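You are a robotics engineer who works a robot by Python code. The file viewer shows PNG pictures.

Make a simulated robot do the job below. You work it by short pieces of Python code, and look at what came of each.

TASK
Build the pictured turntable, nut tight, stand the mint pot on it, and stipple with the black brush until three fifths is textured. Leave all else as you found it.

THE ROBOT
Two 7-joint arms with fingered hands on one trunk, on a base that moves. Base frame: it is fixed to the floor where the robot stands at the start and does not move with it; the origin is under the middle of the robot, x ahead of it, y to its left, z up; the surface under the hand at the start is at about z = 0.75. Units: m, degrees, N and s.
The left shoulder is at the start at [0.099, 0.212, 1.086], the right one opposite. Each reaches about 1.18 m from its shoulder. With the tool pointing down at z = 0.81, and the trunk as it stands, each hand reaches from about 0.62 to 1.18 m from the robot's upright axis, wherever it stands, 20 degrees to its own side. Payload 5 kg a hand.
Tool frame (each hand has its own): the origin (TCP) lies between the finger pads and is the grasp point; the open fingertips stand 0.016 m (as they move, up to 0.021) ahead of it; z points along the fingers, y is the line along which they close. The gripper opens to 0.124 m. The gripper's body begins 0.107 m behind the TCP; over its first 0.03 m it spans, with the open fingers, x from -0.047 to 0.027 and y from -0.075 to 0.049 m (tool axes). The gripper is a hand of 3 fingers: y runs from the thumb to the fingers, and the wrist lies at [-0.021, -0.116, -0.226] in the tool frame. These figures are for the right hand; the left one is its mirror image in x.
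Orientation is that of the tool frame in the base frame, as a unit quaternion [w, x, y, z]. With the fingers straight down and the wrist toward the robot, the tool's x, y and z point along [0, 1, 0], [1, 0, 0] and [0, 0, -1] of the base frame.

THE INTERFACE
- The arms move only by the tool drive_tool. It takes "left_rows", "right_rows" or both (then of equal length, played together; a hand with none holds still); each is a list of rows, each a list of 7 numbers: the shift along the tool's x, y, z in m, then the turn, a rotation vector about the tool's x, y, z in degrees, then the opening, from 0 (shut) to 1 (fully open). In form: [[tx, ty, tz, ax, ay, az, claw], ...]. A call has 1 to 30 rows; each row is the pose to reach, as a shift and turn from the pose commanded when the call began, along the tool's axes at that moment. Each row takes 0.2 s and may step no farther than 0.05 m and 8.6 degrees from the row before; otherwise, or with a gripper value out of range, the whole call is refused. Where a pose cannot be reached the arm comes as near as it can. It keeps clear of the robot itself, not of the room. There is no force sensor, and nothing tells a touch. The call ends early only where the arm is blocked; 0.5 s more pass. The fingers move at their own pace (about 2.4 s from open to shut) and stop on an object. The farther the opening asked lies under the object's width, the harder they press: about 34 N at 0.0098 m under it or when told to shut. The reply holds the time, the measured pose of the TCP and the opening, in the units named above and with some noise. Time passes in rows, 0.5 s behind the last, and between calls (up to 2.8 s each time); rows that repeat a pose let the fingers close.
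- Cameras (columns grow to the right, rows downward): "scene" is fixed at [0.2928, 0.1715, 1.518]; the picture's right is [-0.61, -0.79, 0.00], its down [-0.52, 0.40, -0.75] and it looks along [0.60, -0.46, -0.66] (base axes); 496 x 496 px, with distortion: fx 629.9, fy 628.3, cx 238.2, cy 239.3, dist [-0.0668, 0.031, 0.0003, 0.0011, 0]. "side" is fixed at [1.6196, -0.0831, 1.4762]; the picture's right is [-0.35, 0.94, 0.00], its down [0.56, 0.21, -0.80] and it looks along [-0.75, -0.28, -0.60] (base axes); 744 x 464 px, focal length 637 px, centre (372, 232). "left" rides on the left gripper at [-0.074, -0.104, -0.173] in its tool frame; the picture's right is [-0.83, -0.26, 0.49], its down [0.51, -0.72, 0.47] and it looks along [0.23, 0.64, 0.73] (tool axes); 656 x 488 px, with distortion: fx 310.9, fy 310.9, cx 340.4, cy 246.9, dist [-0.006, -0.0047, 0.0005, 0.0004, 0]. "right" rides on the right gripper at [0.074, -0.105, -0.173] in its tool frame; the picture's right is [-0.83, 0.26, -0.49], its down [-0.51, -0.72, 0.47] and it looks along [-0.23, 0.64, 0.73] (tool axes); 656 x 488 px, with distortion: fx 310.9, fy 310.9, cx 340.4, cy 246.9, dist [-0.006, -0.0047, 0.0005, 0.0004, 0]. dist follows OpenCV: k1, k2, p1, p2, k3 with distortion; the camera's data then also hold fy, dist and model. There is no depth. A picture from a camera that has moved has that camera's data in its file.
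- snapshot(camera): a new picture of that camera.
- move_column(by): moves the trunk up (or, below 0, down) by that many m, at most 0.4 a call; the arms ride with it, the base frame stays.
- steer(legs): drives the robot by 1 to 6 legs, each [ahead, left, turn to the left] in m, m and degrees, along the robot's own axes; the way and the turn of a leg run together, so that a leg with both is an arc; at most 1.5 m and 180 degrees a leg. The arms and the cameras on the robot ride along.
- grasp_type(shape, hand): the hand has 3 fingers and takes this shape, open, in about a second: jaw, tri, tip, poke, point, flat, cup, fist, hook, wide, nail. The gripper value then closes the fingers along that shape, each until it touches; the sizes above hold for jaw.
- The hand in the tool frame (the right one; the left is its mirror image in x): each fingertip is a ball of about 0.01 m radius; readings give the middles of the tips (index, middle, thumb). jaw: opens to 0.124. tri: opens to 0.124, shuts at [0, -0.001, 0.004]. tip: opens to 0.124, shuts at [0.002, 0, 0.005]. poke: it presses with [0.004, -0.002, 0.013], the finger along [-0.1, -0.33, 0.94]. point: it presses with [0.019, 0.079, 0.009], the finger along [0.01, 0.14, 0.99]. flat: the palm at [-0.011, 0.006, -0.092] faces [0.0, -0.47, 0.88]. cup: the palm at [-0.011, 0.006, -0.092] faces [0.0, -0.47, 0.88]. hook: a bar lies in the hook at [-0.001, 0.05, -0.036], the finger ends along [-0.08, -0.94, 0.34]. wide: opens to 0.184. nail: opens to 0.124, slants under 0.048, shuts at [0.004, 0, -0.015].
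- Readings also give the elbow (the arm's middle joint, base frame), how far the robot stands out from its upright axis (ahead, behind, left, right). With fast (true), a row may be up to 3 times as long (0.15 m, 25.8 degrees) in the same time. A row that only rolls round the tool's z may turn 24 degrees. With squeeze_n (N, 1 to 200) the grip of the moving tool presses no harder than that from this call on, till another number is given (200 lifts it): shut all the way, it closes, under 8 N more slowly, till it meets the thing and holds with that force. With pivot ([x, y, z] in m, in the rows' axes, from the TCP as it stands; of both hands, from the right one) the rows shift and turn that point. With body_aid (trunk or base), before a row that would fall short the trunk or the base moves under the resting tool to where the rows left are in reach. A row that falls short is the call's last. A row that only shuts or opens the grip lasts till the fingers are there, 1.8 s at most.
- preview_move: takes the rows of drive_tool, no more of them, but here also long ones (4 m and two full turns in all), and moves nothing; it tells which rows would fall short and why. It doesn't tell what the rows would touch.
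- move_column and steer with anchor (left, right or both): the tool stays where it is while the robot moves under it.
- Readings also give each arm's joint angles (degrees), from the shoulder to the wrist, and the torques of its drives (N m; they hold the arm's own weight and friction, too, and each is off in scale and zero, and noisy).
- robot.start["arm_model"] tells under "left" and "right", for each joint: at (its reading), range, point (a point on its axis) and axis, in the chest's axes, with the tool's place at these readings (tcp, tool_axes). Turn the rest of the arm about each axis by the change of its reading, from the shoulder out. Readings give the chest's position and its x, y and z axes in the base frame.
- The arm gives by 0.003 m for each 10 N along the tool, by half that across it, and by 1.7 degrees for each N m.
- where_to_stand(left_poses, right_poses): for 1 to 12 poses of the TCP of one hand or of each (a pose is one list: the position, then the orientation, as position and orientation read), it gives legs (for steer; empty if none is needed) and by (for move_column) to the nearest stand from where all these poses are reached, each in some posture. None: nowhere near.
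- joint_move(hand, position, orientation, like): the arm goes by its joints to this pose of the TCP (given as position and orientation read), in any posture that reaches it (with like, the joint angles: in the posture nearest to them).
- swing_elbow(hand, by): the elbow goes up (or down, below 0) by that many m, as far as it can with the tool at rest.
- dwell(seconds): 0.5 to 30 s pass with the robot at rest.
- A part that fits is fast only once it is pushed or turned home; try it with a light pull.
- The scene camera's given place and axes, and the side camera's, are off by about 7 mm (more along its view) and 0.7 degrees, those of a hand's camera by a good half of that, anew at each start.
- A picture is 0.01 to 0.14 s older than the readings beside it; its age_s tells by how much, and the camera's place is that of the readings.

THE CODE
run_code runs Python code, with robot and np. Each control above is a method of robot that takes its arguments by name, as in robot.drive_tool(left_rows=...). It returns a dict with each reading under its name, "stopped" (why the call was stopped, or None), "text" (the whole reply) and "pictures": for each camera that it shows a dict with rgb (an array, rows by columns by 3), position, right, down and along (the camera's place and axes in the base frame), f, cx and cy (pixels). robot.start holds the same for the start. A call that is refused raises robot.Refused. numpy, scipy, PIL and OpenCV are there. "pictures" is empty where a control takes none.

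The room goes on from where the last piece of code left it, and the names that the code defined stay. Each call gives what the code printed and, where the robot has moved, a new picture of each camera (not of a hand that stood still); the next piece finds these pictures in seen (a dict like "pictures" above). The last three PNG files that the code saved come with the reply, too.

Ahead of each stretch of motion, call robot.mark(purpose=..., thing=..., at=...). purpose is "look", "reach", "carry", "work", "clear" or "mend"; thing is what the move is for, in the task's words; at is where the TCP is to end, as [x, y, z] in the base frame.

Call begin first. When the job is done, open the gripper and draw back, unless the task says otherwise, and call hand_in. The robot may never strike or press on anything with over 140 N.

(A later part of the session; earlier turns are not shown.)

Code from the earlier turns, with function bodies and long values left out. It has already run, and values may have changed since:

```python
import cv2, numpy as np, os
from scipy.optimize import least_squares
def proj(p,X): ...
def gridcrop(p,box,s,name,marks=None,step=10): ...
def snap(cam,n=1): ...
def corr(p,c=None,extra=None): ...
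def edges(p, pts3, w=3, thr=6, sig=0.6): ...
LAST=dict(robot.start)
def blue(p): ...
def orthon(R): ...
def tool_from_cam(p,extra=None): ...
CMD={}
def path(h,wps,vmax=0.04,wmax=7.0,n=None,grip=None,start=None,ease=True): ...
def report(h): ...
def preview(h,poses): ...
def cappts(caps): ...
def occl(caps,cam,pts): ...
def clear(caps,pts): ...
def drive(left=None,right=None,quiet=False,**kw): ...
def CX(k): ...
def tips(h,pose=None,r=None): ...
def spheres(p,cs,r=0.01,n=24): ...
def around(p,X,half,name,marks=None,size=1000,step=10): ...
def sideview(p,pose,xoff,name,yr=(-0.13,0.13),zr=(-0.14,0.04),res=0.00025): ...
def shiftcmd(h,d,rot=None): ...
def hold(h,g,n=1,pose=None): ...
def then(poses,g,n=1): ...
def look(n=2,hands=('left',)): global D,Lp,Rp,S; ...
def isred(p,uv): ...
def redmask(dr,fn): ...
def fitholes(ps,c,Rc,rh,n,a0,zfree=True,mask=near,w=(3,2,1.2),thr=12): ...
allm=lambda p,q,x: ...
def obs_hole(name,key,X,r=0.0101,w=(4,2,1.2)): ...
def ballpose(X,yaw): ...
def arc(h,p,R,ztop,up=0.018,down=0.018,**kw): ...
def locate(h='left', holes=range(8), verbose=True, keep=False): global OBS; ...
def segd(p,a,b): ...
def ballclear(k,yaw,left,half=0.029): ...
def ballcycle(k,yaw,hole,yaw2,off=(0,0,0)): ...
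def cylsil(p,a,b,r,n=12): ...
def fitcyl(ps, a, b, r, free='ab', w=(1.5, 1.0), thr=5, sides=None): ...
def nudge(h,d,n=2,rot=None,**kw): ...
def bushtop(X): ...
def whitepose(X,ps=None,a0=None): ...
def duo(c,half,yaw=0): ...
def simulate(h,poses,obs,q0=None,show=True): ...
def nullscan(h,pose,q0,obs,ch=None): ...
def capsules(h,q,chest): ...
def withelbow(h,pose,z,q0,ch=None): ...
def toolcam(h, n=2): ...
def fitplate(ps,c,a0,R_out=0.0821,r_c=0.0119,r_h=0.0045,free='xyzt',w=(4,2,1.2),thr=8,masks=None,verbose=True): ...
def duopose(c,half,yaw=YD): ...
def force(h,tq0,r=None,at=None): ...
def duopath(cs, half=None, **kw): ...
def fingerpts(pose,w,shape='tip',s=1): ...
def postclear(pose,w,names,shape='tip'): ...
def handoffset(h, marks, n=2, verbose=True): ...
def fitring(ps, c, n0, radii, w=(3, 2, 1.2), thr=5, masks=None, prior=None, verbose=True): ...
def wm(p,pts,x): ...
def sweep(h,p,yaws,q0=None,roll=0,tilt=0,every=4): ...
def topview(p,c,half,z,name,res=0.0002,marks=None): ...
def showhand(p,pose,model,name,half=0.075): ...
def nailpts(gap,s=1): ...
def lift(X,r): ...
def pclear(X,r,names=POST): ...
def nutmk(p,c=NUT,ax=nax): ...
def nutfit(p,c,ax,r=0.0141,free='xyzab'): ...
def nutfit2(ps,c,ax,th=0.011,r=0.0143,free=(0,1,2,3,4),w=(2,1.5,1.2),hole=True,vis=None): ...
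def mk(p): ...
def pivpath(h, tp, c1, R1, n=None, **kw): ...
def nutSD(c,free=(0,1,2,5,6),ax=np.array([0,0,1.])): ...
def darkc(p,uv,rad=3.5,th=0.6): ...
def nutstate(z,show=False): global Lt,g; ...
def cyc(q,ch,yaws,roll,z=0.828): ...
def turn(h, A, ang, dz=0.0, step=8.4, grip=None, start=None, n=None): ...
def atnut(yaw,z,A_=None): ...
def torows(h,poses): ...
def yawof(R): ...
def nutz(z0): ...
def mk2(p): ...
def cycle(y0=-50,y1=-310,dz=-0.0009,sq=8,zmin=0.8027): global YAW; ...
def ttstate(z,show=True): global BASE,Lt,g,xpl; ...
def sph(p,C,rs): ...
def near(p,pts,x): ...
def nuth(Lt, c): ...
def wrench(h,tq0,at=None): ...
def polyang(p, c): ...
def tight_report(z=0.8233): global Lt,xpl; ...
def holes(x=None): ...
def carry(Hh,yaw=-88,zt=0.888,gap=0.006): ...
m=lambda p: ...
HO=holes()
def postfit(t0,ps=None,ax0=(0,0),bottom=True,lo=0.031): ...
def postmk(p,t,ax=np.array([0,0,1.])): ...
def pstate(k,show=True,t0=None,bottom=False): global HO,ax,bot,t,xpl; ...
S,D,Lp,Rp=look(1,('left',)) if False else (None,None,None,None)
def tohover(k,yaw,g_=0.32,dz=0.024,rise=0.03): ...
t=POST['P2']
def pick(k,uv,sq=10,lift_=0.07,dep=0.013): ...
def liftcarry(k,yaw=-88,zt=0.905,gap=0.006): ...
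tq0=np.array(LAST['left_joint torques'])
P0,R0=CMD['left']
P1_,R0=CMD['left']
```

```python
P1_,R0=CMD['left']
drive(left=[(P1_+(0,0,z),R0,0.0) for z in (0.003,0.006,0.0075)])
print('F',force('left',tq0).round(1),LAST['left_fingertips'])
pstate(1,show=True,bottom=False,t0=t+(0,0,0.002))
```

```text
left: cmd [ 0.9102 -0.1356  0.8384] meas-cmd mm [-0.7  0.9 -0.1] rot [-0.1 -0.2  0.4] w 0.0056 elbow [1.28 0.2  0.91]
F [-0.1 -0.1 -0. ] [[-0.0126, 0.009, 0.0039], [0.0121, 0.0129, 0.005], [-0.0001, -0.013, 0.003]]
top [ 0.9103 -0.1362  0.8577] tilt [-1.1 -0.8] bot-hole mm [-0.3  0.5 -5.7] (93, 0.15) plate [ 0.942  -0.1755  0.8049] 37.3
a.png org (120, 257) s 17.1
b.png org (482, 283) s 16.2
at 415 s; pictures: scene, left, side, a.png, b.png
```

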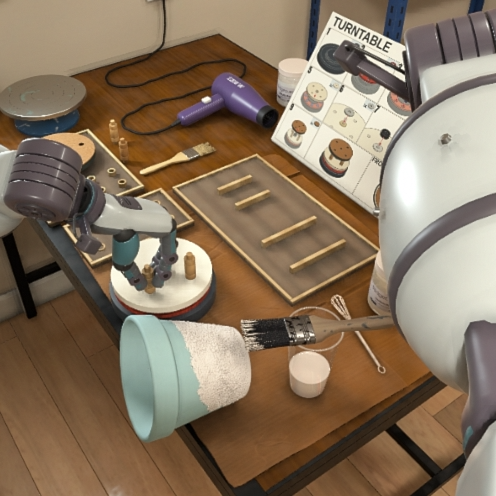

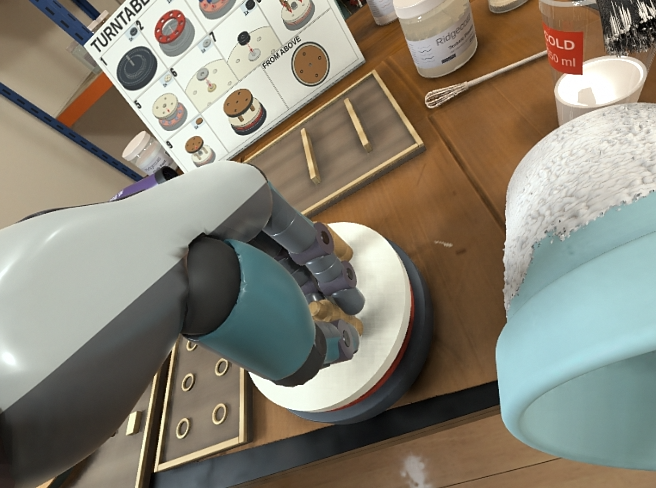

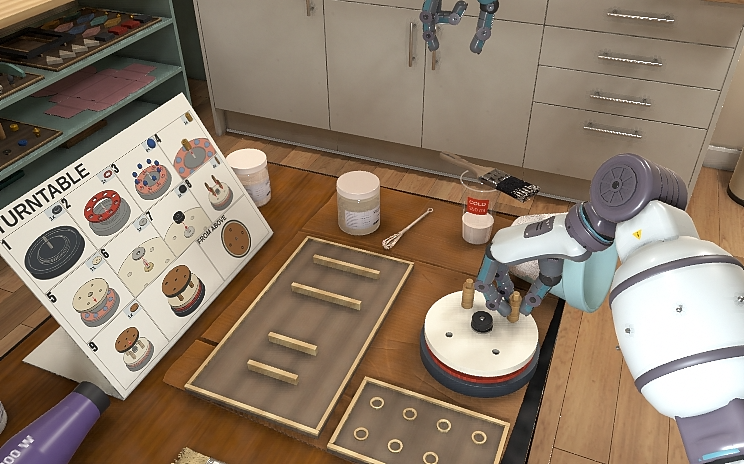

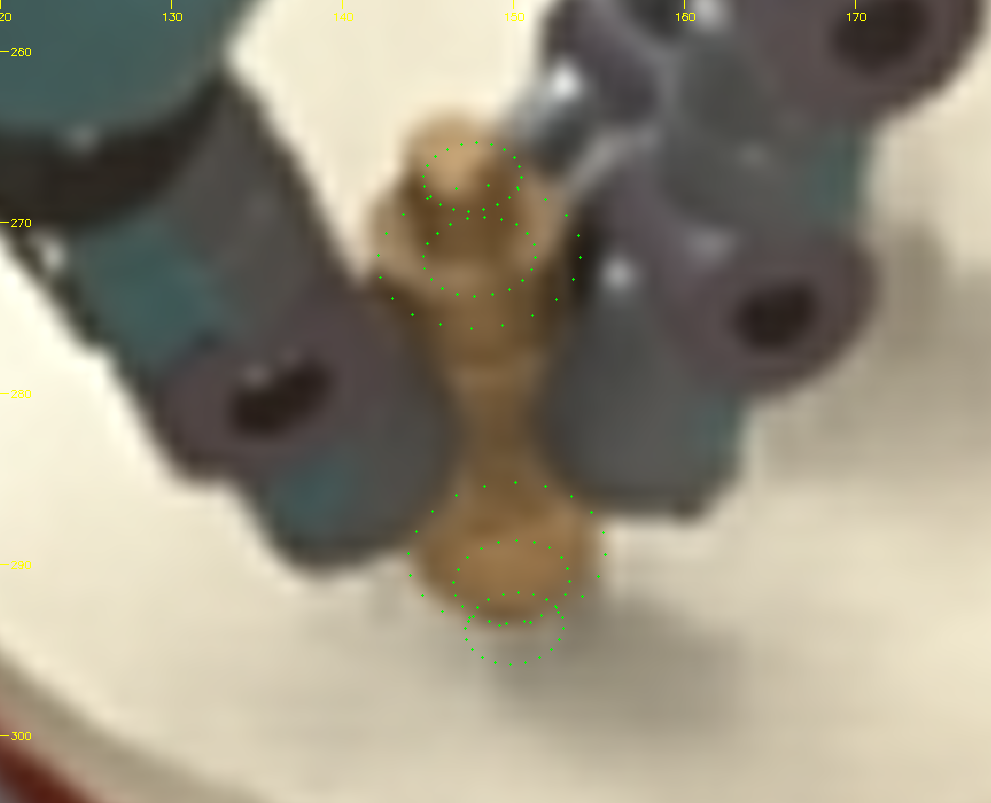

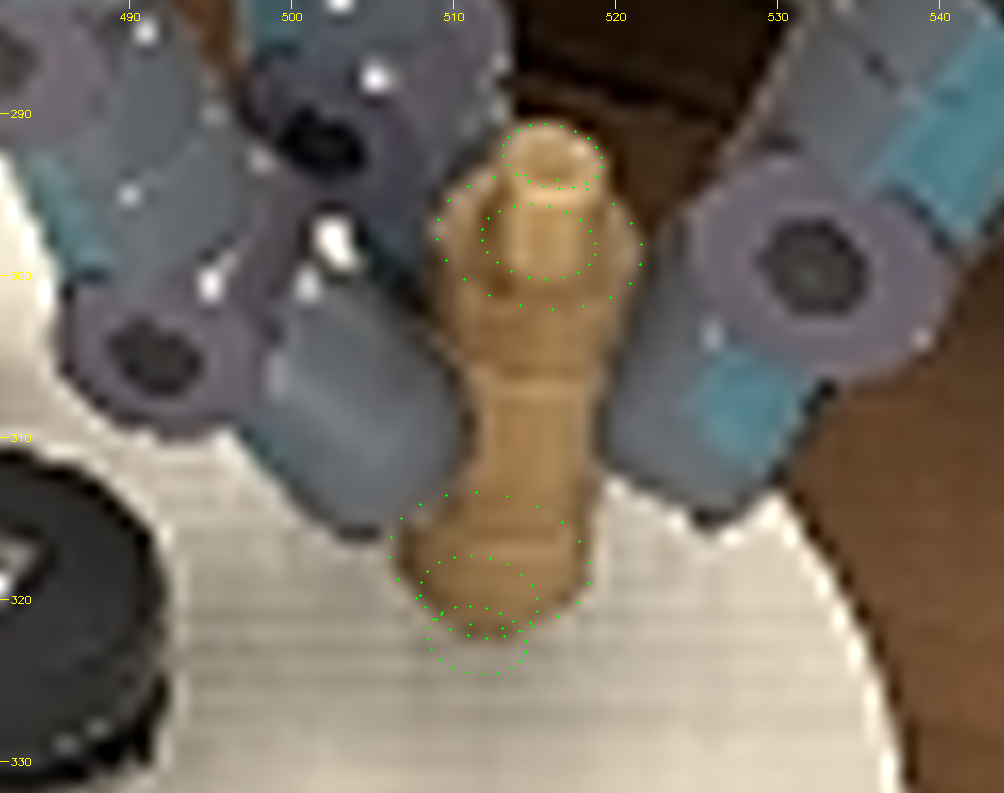

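```python
Dh=corr(snap('side',8));Sh=corr(snap('scene',8));Lh=corr(snap('left',6))
gridcrop(Dh,(90,130,280,390),4,'a.png',None,50)
gridcrop(Lh,(170,0,370,180),5,'b.png',None,50)
```

```text
at 415 s; pictures: a.png, b.png
```

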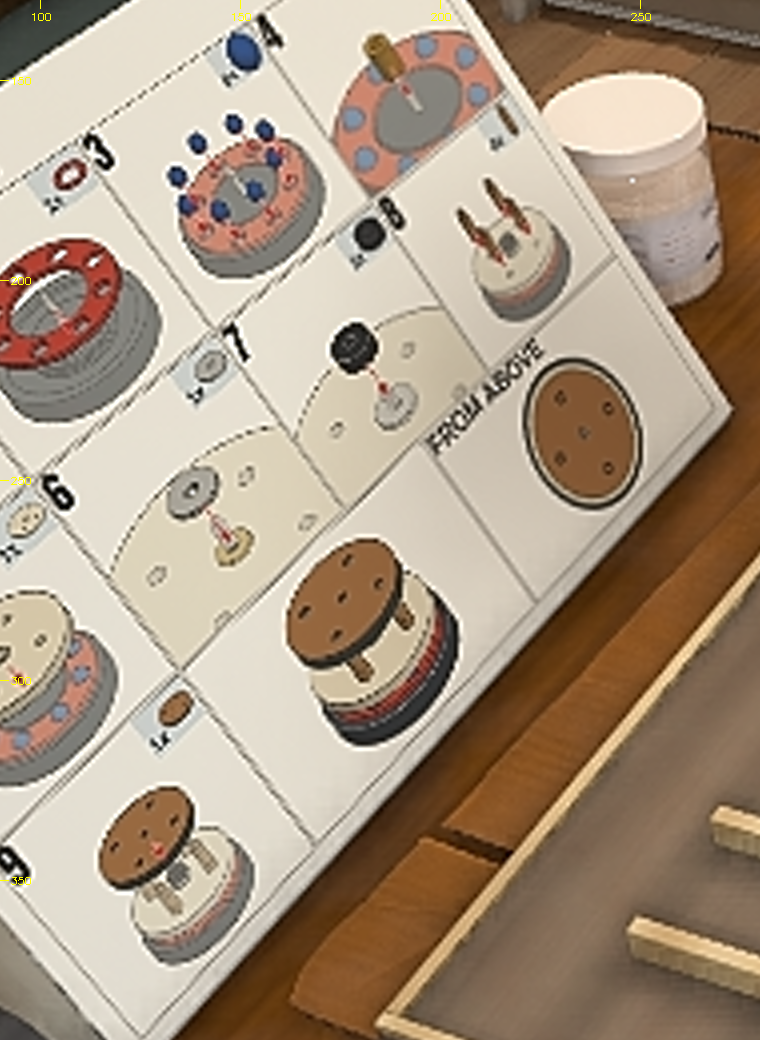

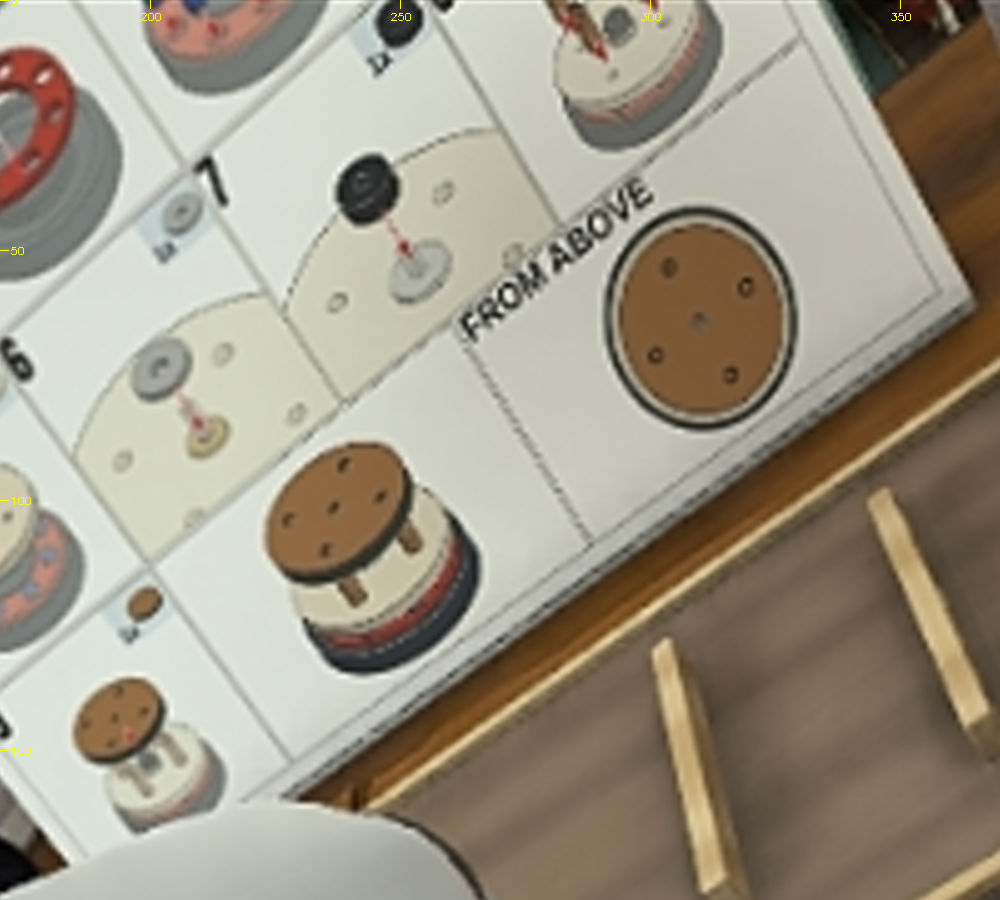

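```python
h2=holes()[2];print(h2)
def shoulder(c0,ps):
    x=np.r_[c0[:2],c0[2],0.009]
    def curves(x,p):
        c=x[:3];v=p['position']-c;v[2]=0;v/=np.linalg.norm(v);e1=np.cross([0,0,1],v);th=np.linspace(-1.45,1.45,40)[:,None]
        L=[c+x[3]*(np.cos(th)*v+np.sin(th)*e1)]
        L+=list(cylsil(p,c+(0,0,0.001),c+(0,0,0.008),x[3]))
        return L
    for ww in (2,1.4,1.0):
        E=[[edges(p,c,ww,5) for c in curves(x,p)] for p in ps]
        f=lambda y:np.concatenate([((proj(p,c)-e)*n).sum(1)[ok] for p,Ep in zip(ps,E) for c,(e,n,ok) in zip(curves(y,p),Ep)])
        s=least_squares(f,x,loss='cauchy',f_scale=0.3,x_scale=1e-3);x=s.x
    return x,np.median(np.abs(s.fun)),[np.vstack([proj(p,c) for c in curves(x,p)]) for p in ps]
x,e,mk=shoulder(h2,[Sh,Dh]);print(x.round(4),e)
around(Sh,h2+(0,0,0.02),0.04,'a.png',mk[0]);around(Dh,h2+(0,0,0.02),0.04,'b.png',mk[1])
```

```text
[ 0.9023 -0.2058  0.8049]
[ 0.9028 -0.206   0.8044  0.0087] 0.06997539249309037
a.png org (164, 246) s 19.8
b.png org (441, 273) s 18.8
at 415 s; pictures: a.png, b.png
```

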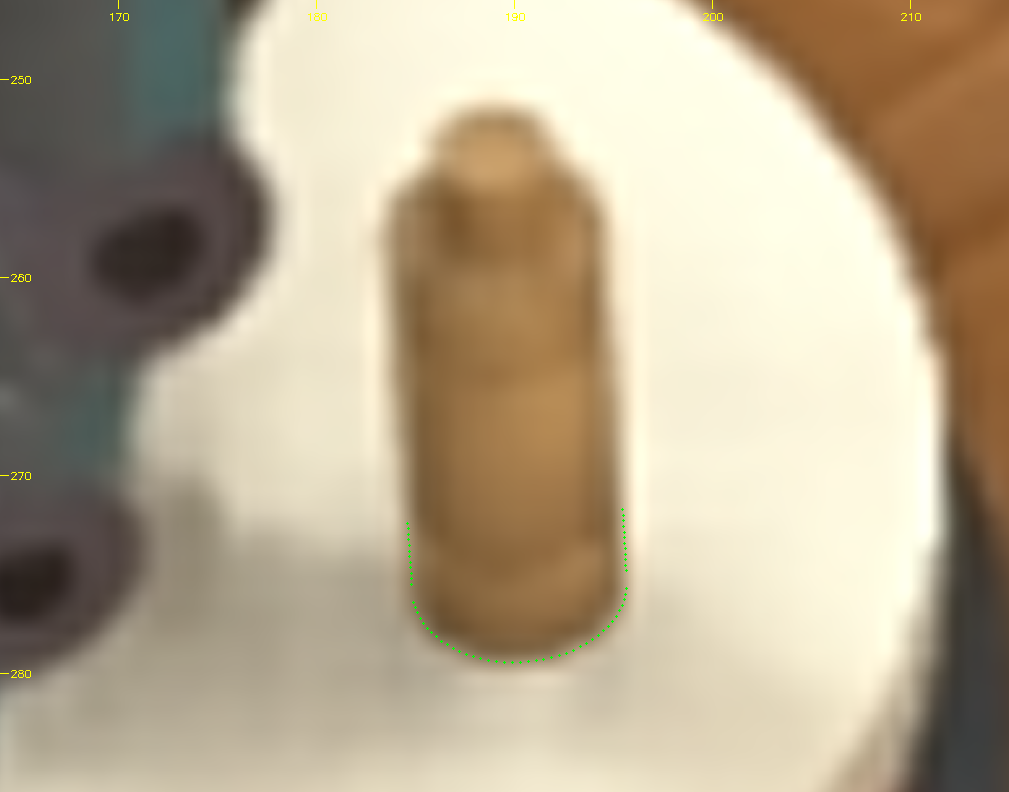

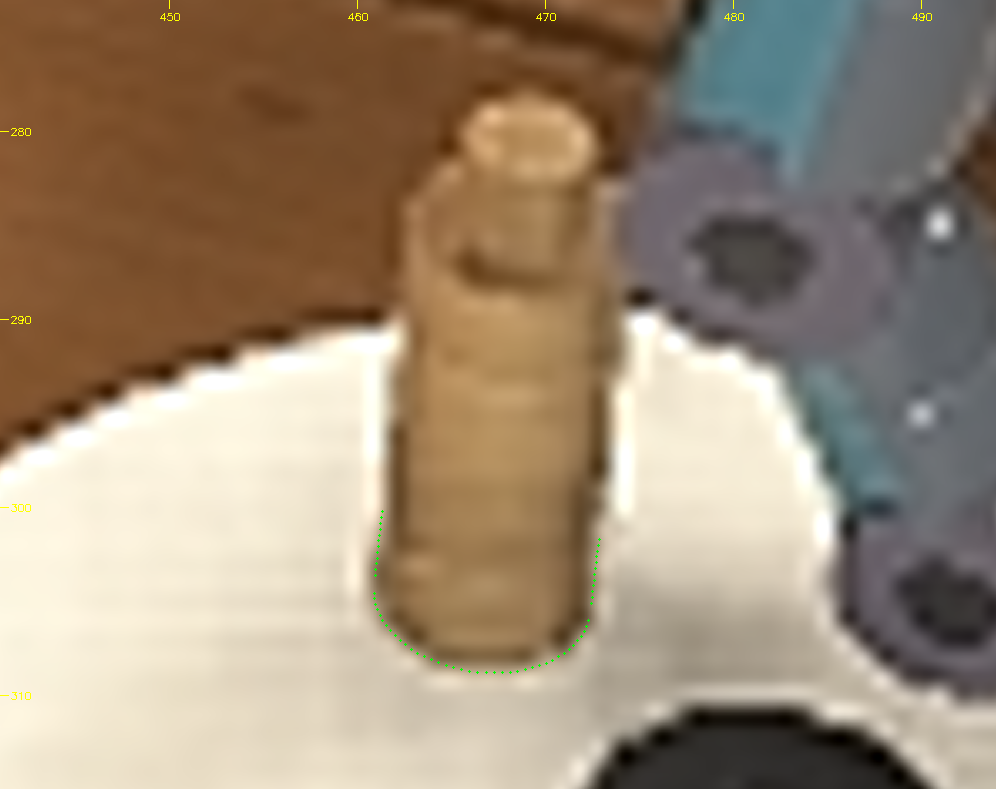

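```python
P1_,R0=CMD['left']
drive(left=[(P1_+(0,0,z),R0,0.0) for z in (0.004,0.010,0.014)])
pstate(1,show=True,bottom=True,t0=t+(0,0,0.0145))
```

```text
left: cmd [ 0.9102 -0.1356  0.8524] meas-cmd mm [-0.3 -1.3  0.2] rot [-0.2 -0.2  0.4] w 0.0055 elbow [1.28 0.19 0.91]
top [ 0.9123 -0.137   0.8728] tilt [ 1.4 -0.2] bot-hole mm [-0.4 -0.6  9.3] (105, 0.12) plate [ 0.9418 -0.1758  0.805 ] 37.6
a.png org (118, 249) s 17.0
b.png org (482, 276) s 16.1
at 415 s; pictures: scene, left, side, a.png, b.png
```

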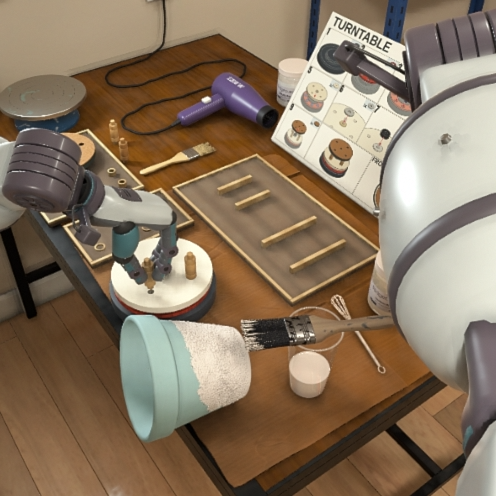

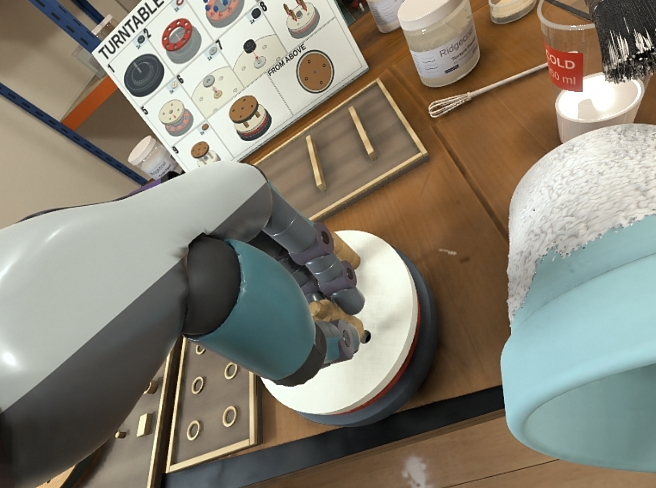

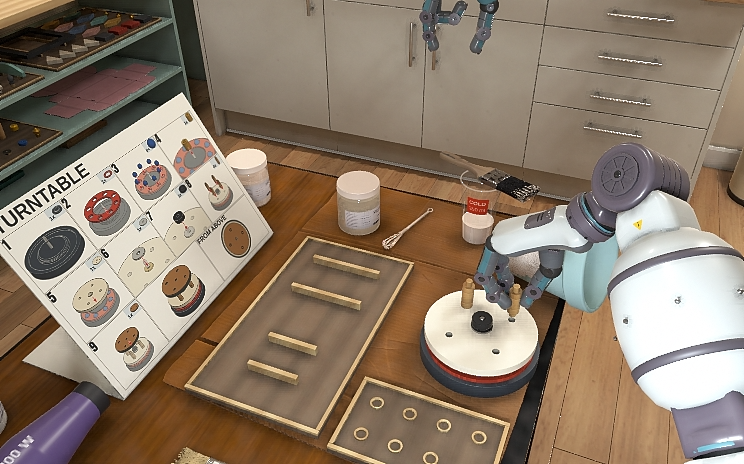

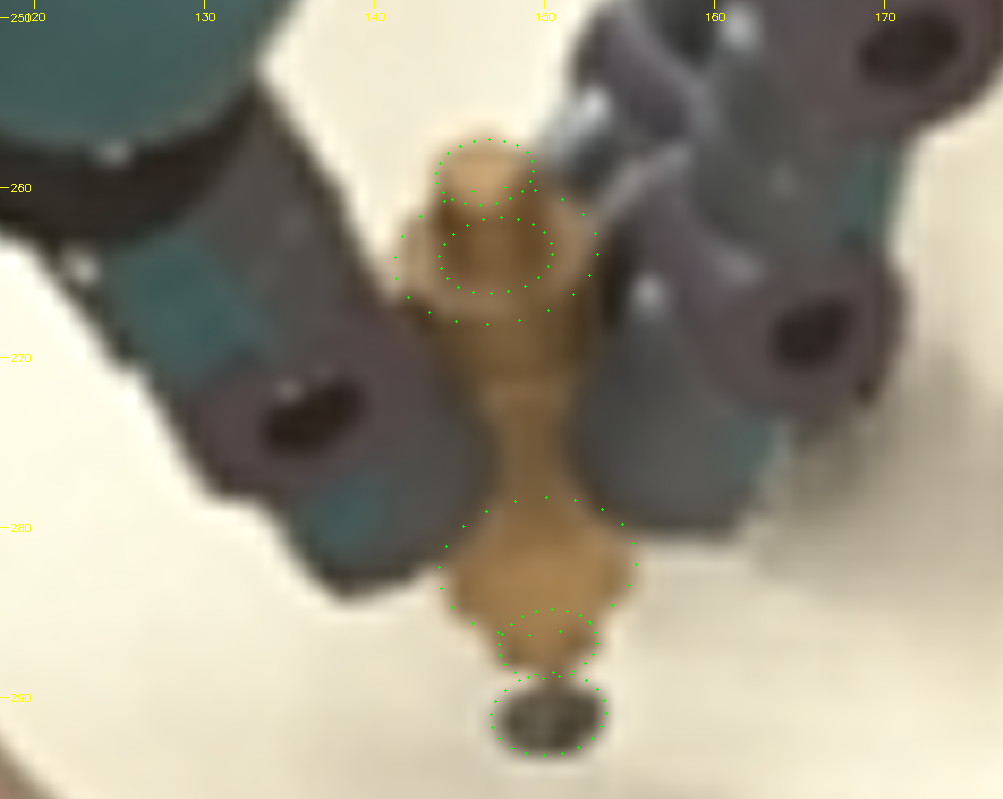

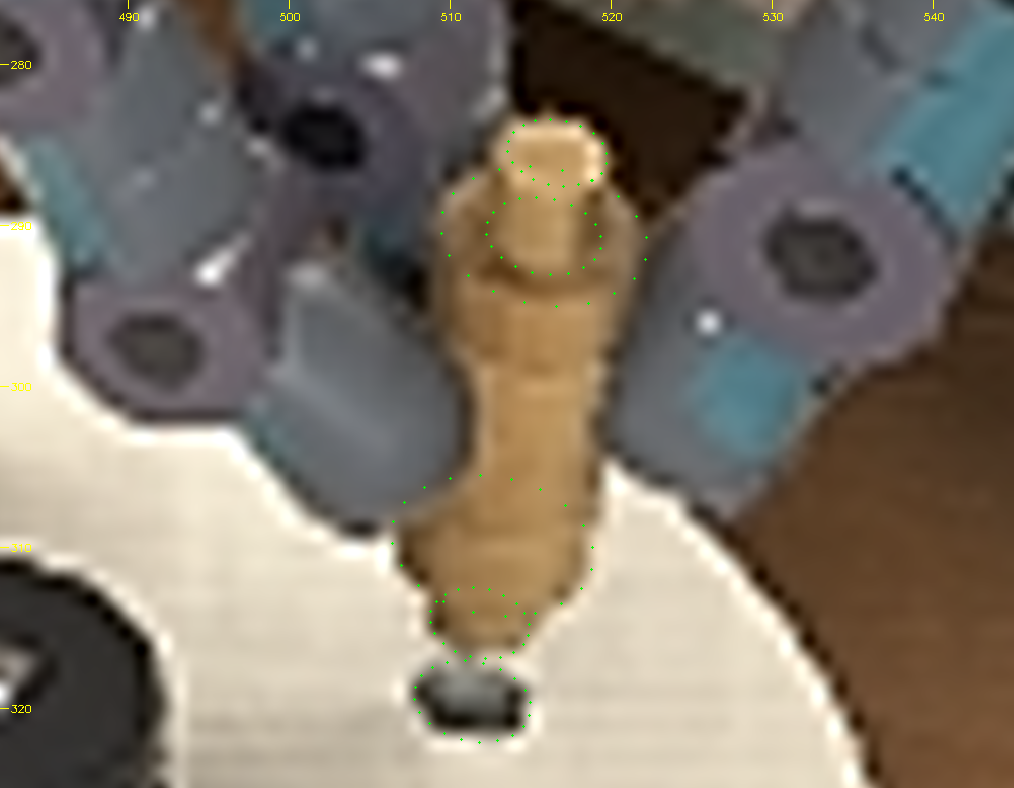

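```python
P0,R0=CMD['left']
drive(left=[(P0+(0.0004,0.0003,-z),R0,0.0) for z in (0.004,0.008,0.012,0.016,0.020,0.022)])
print('F',force('left',tq0).round(1),LAST['left_fingertips'])
pstate(1,show=False,bottom=False,t0=np.r_[HO[1][:2],0.8535])
```

```text
left: cmd [ 0.9106 -0.1353  0.8304] meas-cmd mm [-0.6 -0.9  3. ] rot [-0.2 -0.2  0.4] w 0.0056 elbow [1.28 0.2  0.91]
F [-0.9 -0.6 -6.7] [[-0.0126, 0.009, 0.0039], [0.0121, 0.0129, 0.005], [-0.0001, -0.013, 0.003]]
top [ 0.9121 -0.1361  0.8534] tilt [ 0.4 -0. ] bot-hole mm [  0.2   0.3 -10. ] (114, 0.21) plate [ 0.9425 -0.1757  0.805 ] 38.2
at 417 s; pictures: scene, left, side
```

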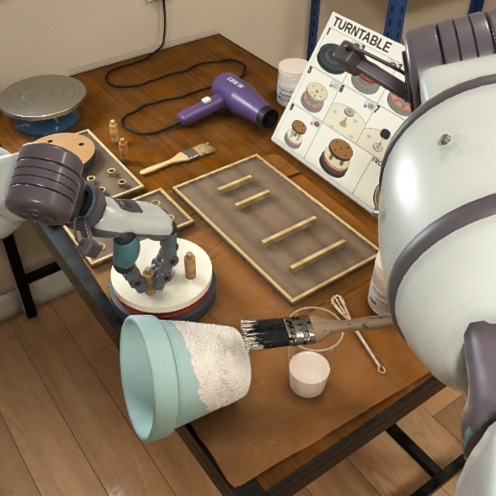

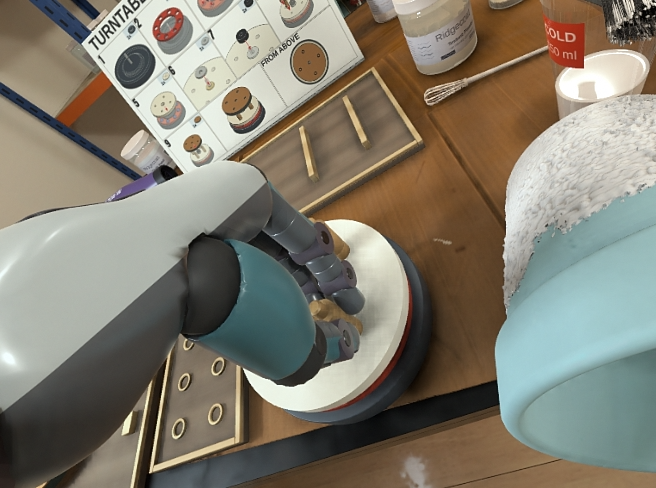

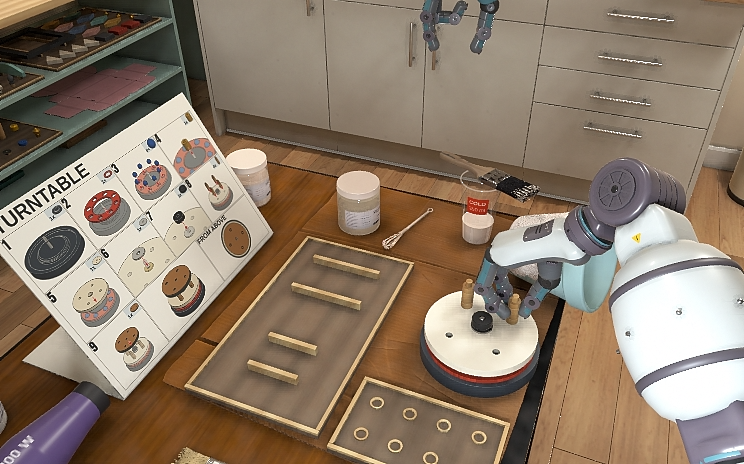

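```python
P0,R0=CMD['left'];xy=np.array([0.9113,-0.1346])
ps=[(P0+(0,0,0.003),R0,0.0),(P0+(0,0,0.003),R0,0.2)]+path('left',[(np.r_[xy,0.8565],R0)],vmax=0.012,start=(P0+(0,0,0.003),R0),grip=0.2)
drive(left=then(ps,0.0,1),squeeze_n=6);tq1=np.array(LAST['left_joint torques']);print(LAST['left_fingertips'])
P0,R0=CMD['left']
drive(left=[(P0+(0,0,-z),R0,0.0) for z in (0.003,0.006,0.009)])
print('F',force('left',tq1).round(1),LAST['left_fingertips'])
pstate(1,show=True,bottom=False,t0=np.r_[HO[1][:2],0.8535])
```

```text
left: cmd [ 0.9113 -0.1346  0.8565] meas-cmd mm [-0.3  0.5  1.4] rot [-0.1 -0.2  0.4] w 0.0028 elbow [1.28 0.19 0.91]
[[-0.0125, 0.0066, 0.0039], [0.011, 0.0116, 0.005], [-0.001, -0.0115, 0.0029]]
left: cmd [ 0.9113 -0.1346  0.8475] meas-cmd mm [-2.1 -0.4  8.1] rot [-0.6 -0.   0.3] w 0.0028 elbow [1.28 0.19 0.91]
F [ -0.4   0.1 -15.1] [[-0.0113, 0.0043, 0.0039], [0.0141, 0.0109, 0.0052], [0.0001, -0.0124, 0.0033]]
top [ 0.9116 -0.1356  0.853 ] tilt [ 0.2 -0.8] bot-hole mm [ -0.2   0.9 -10.4] (142, 0.18) plate [ 0.9417 -0.1757  0.8049] 36.9
a.png org (119, 259) s 17.2
b.png org (482, 286) s 16.3
at 422 s; pictures: scene, left, side, a.png, b.png
```

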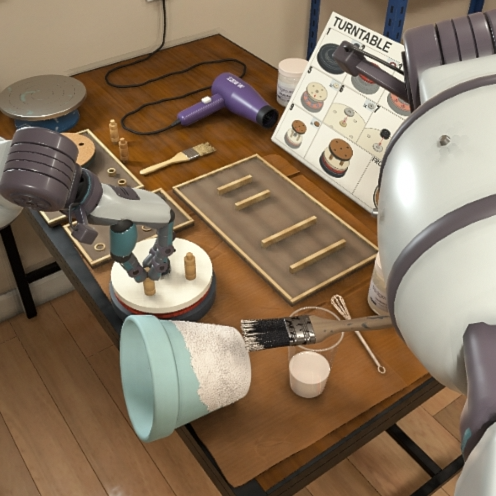

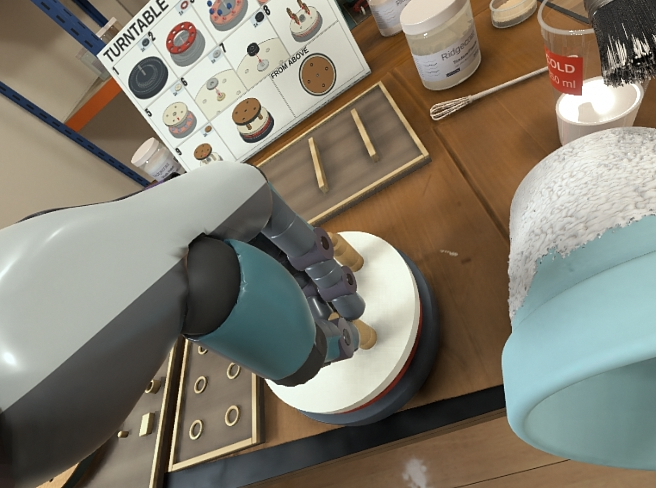

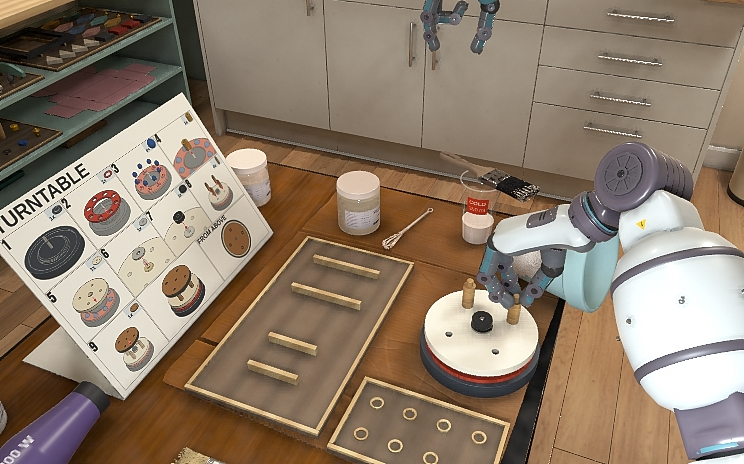

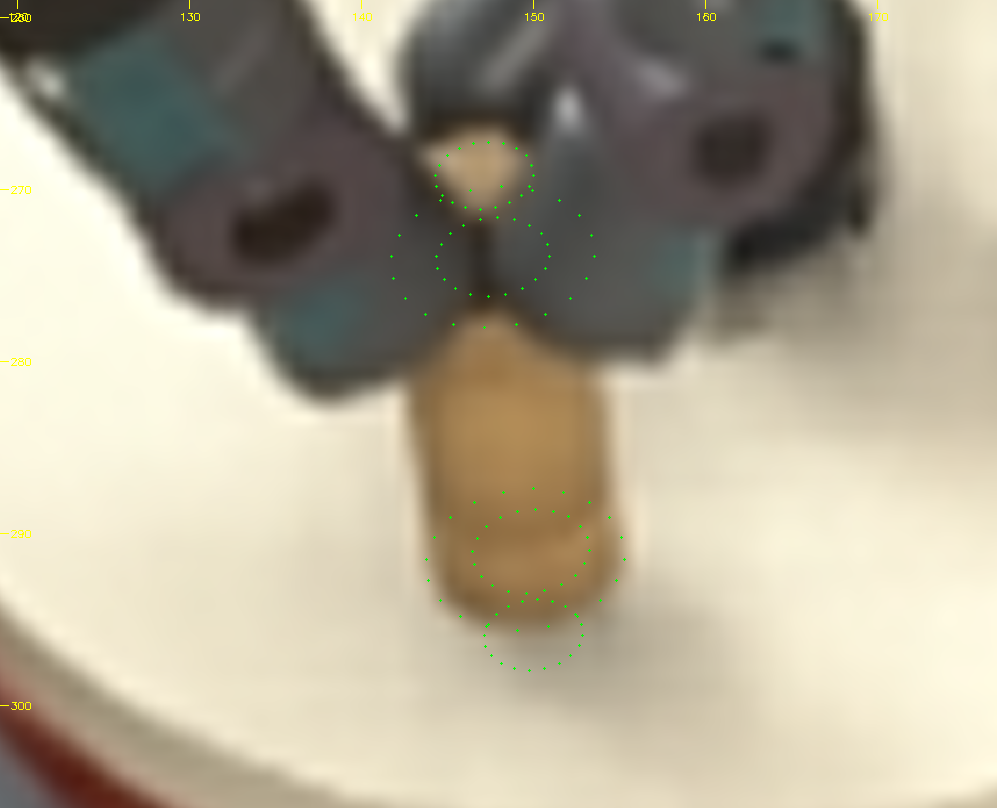

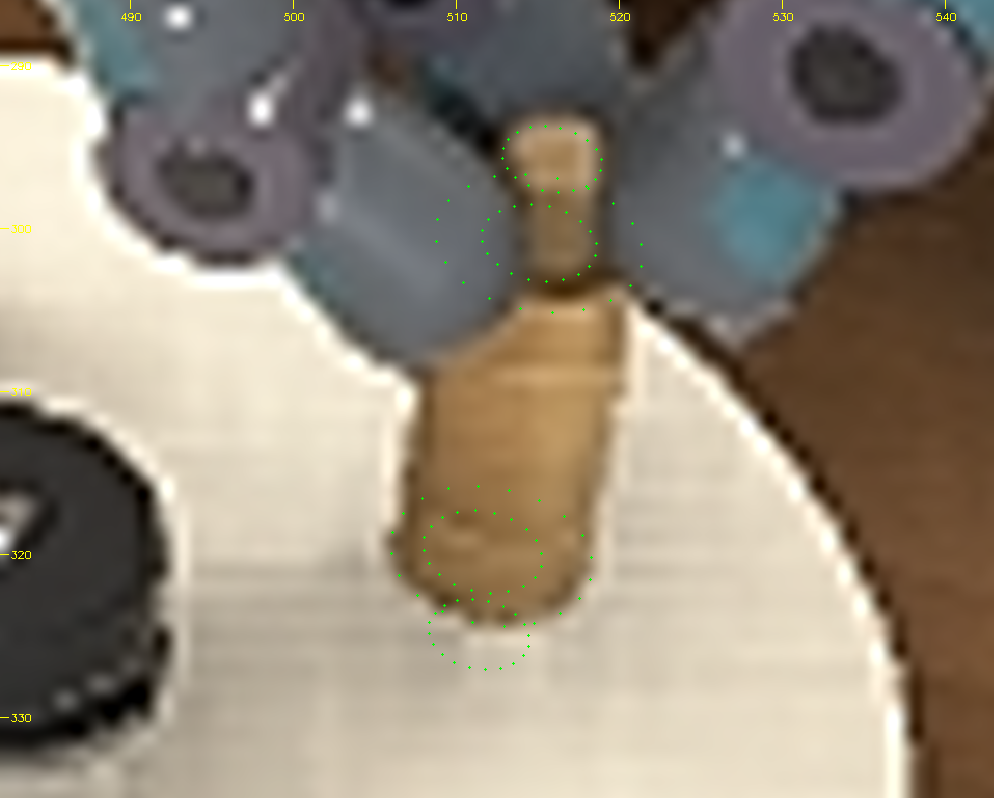

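```python
P0,R0=CMD['left']
drive(left=[(P0+(0.0003*i,0,-z),R0,0.0) for i,z in enumerate((0.004,0.008,0.011))])
print('F',force('left',tq1).round(1),LAST['left_fingertips'])
pstate(1,show=True,bottom=False,t0=np.r_[HO[1][:2],0.8535])
```

```text
left: cmd [ 0.9119 -0.1346  0.8365] meas-cmd mm [-3.4 -0.6 17. ] rot [-0.9 -0.   0.4] w 0.0036 elbow [1.28 0.19 0.91]
F [ -0.4  -0.4 -34.8] [[-0.0113, 0.0043, 0.0039], [0.0131, 0.0114, 0.0045], [0.0001, -0.0124, 0.0033]]
top [ 0.9119 -0.1359  0.8531] tilt [ 0.7 -0.1] bot-hole mm [ -0.4   0.6 -10.3] (144, 0.17) plate [ 0.9419 -0.1762  0.8049] 37.2
a.png org (119, 259) s 17.2
b.png org (482, 286) s 16.3
at 423 s; pictures: scene, side, a.png, b.png
```

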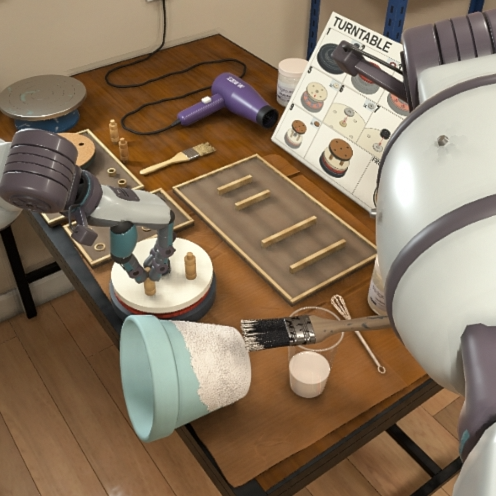

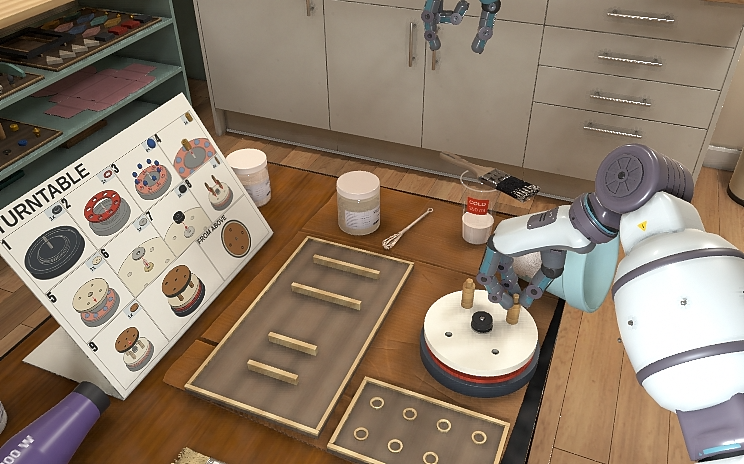

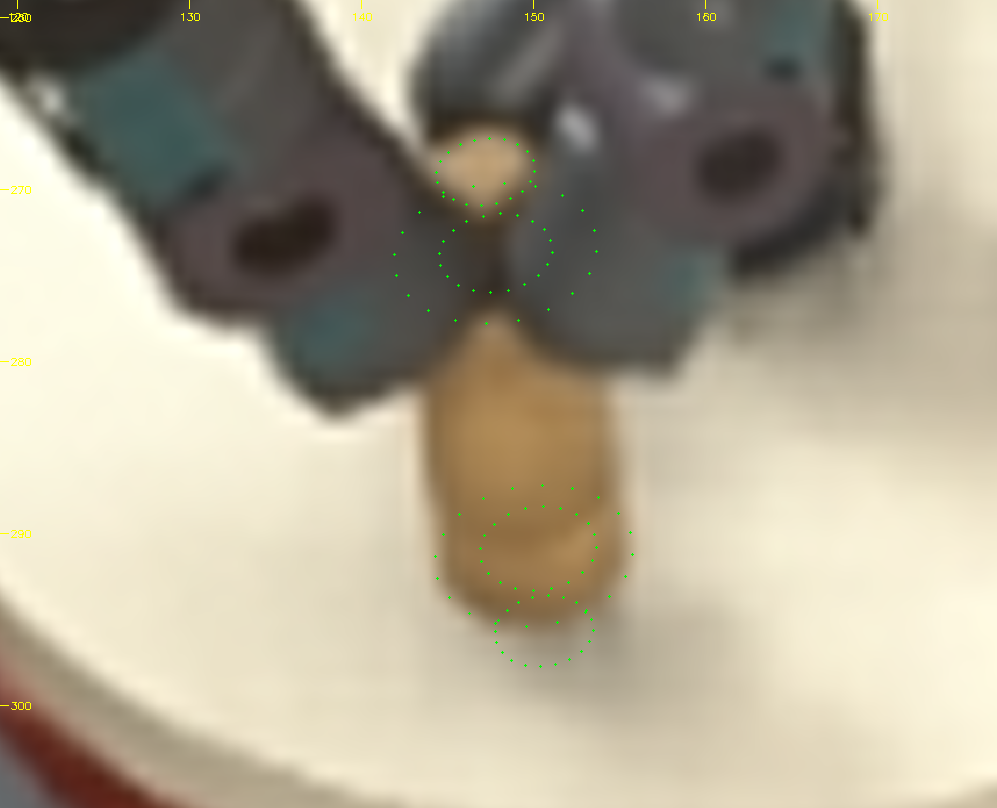

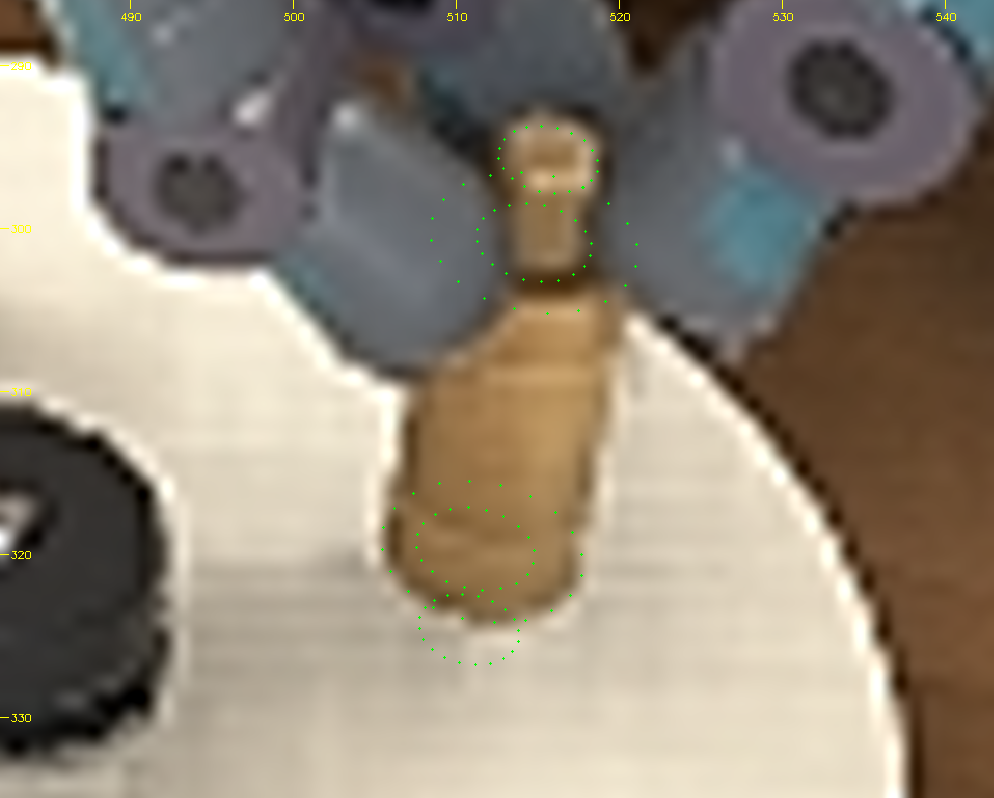

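```python
P0,R0=CMD['left']
drive(left=[(P0+(0.0003*i,0,-z),R0,0.0) for i,z in enumerate((0.004,0.007))])
print('F',force('left',tq1).round(1),LAST['left_fingertips'])
P0,R0=CMD['left'];U=np.r_[xy,0.8545];G=np.array([0.9107,-0.1350,0.8395])
ps=path('left',[(U,R0)],n=4)
ps=ps+[(U,R0,0.2)]+path('left',[(G,R0)],n=3,start=(U,R0),grip=0.2)
drive(left=ps)
pstate(1,show=False,bottom=False,t0=np.r_[HO[1][:2],0.8535])
```

```text
left: cmd [ 0.9122 -0.1346  0.8295] meas-cmd mm [-1.4 -2.4  1.5] rot [ 0.1 -0.1  0.3] w 0.0023 elbow [1.28 0.2  0.91]
F [ 0.5 -0.2 -2.4] [[-0.0115, 0.0059, 0.0062], [0.013, 0.0141, 0.0057], [0.0003, -0.0148, 0.0038]]
left: cmd [ 0.9107 -0.135   0.8395] meas-cmd mm [-0.8 -1.8  0.4] rot [ 0.  -0.2  0.3] w 0.0247 elbow [1.28 0.2  0.91]
top [ 0.9104 -0.1342  0.8551] tilt [-1.5  5.5] bot-hole mm [-0.7 -5.1 -8.1] (60, 0.27) plate [ 0.9425 -0.1748  0.805 ] 36.7
at 427 s; pictures: scene, left, side
```

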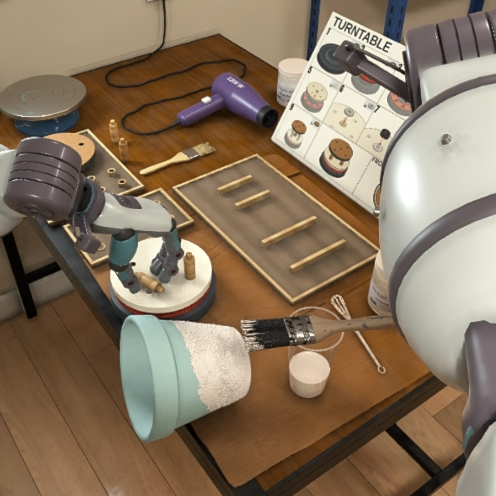

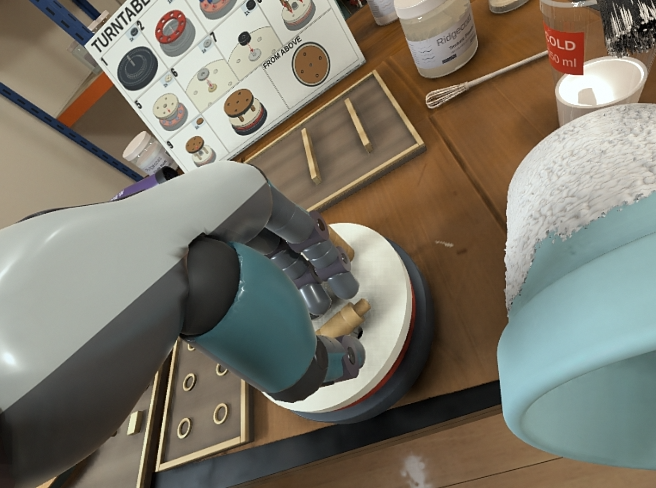

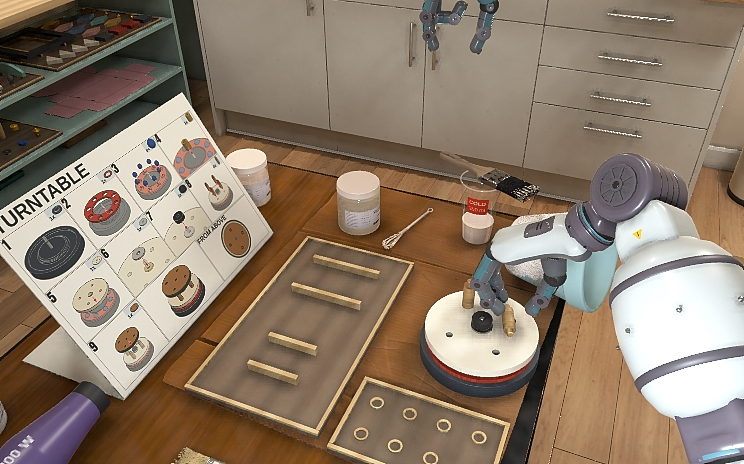

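```python
look(4,('left',));Lt=toolcam('left',3)
c=np.array([0.92,-0.135,0.8135])
around(S,c,0.06,'a.png');around(D,c,0.06,'b.png');around(Lt,c,0.06,'c.png')
```

```text
a.png org (107, 253) s 13.0
b.png org (470, 286) s 12.2
c.png org (260, 269) s 6.1
at 427 s; pictures: a.png, b.png, c.png
```

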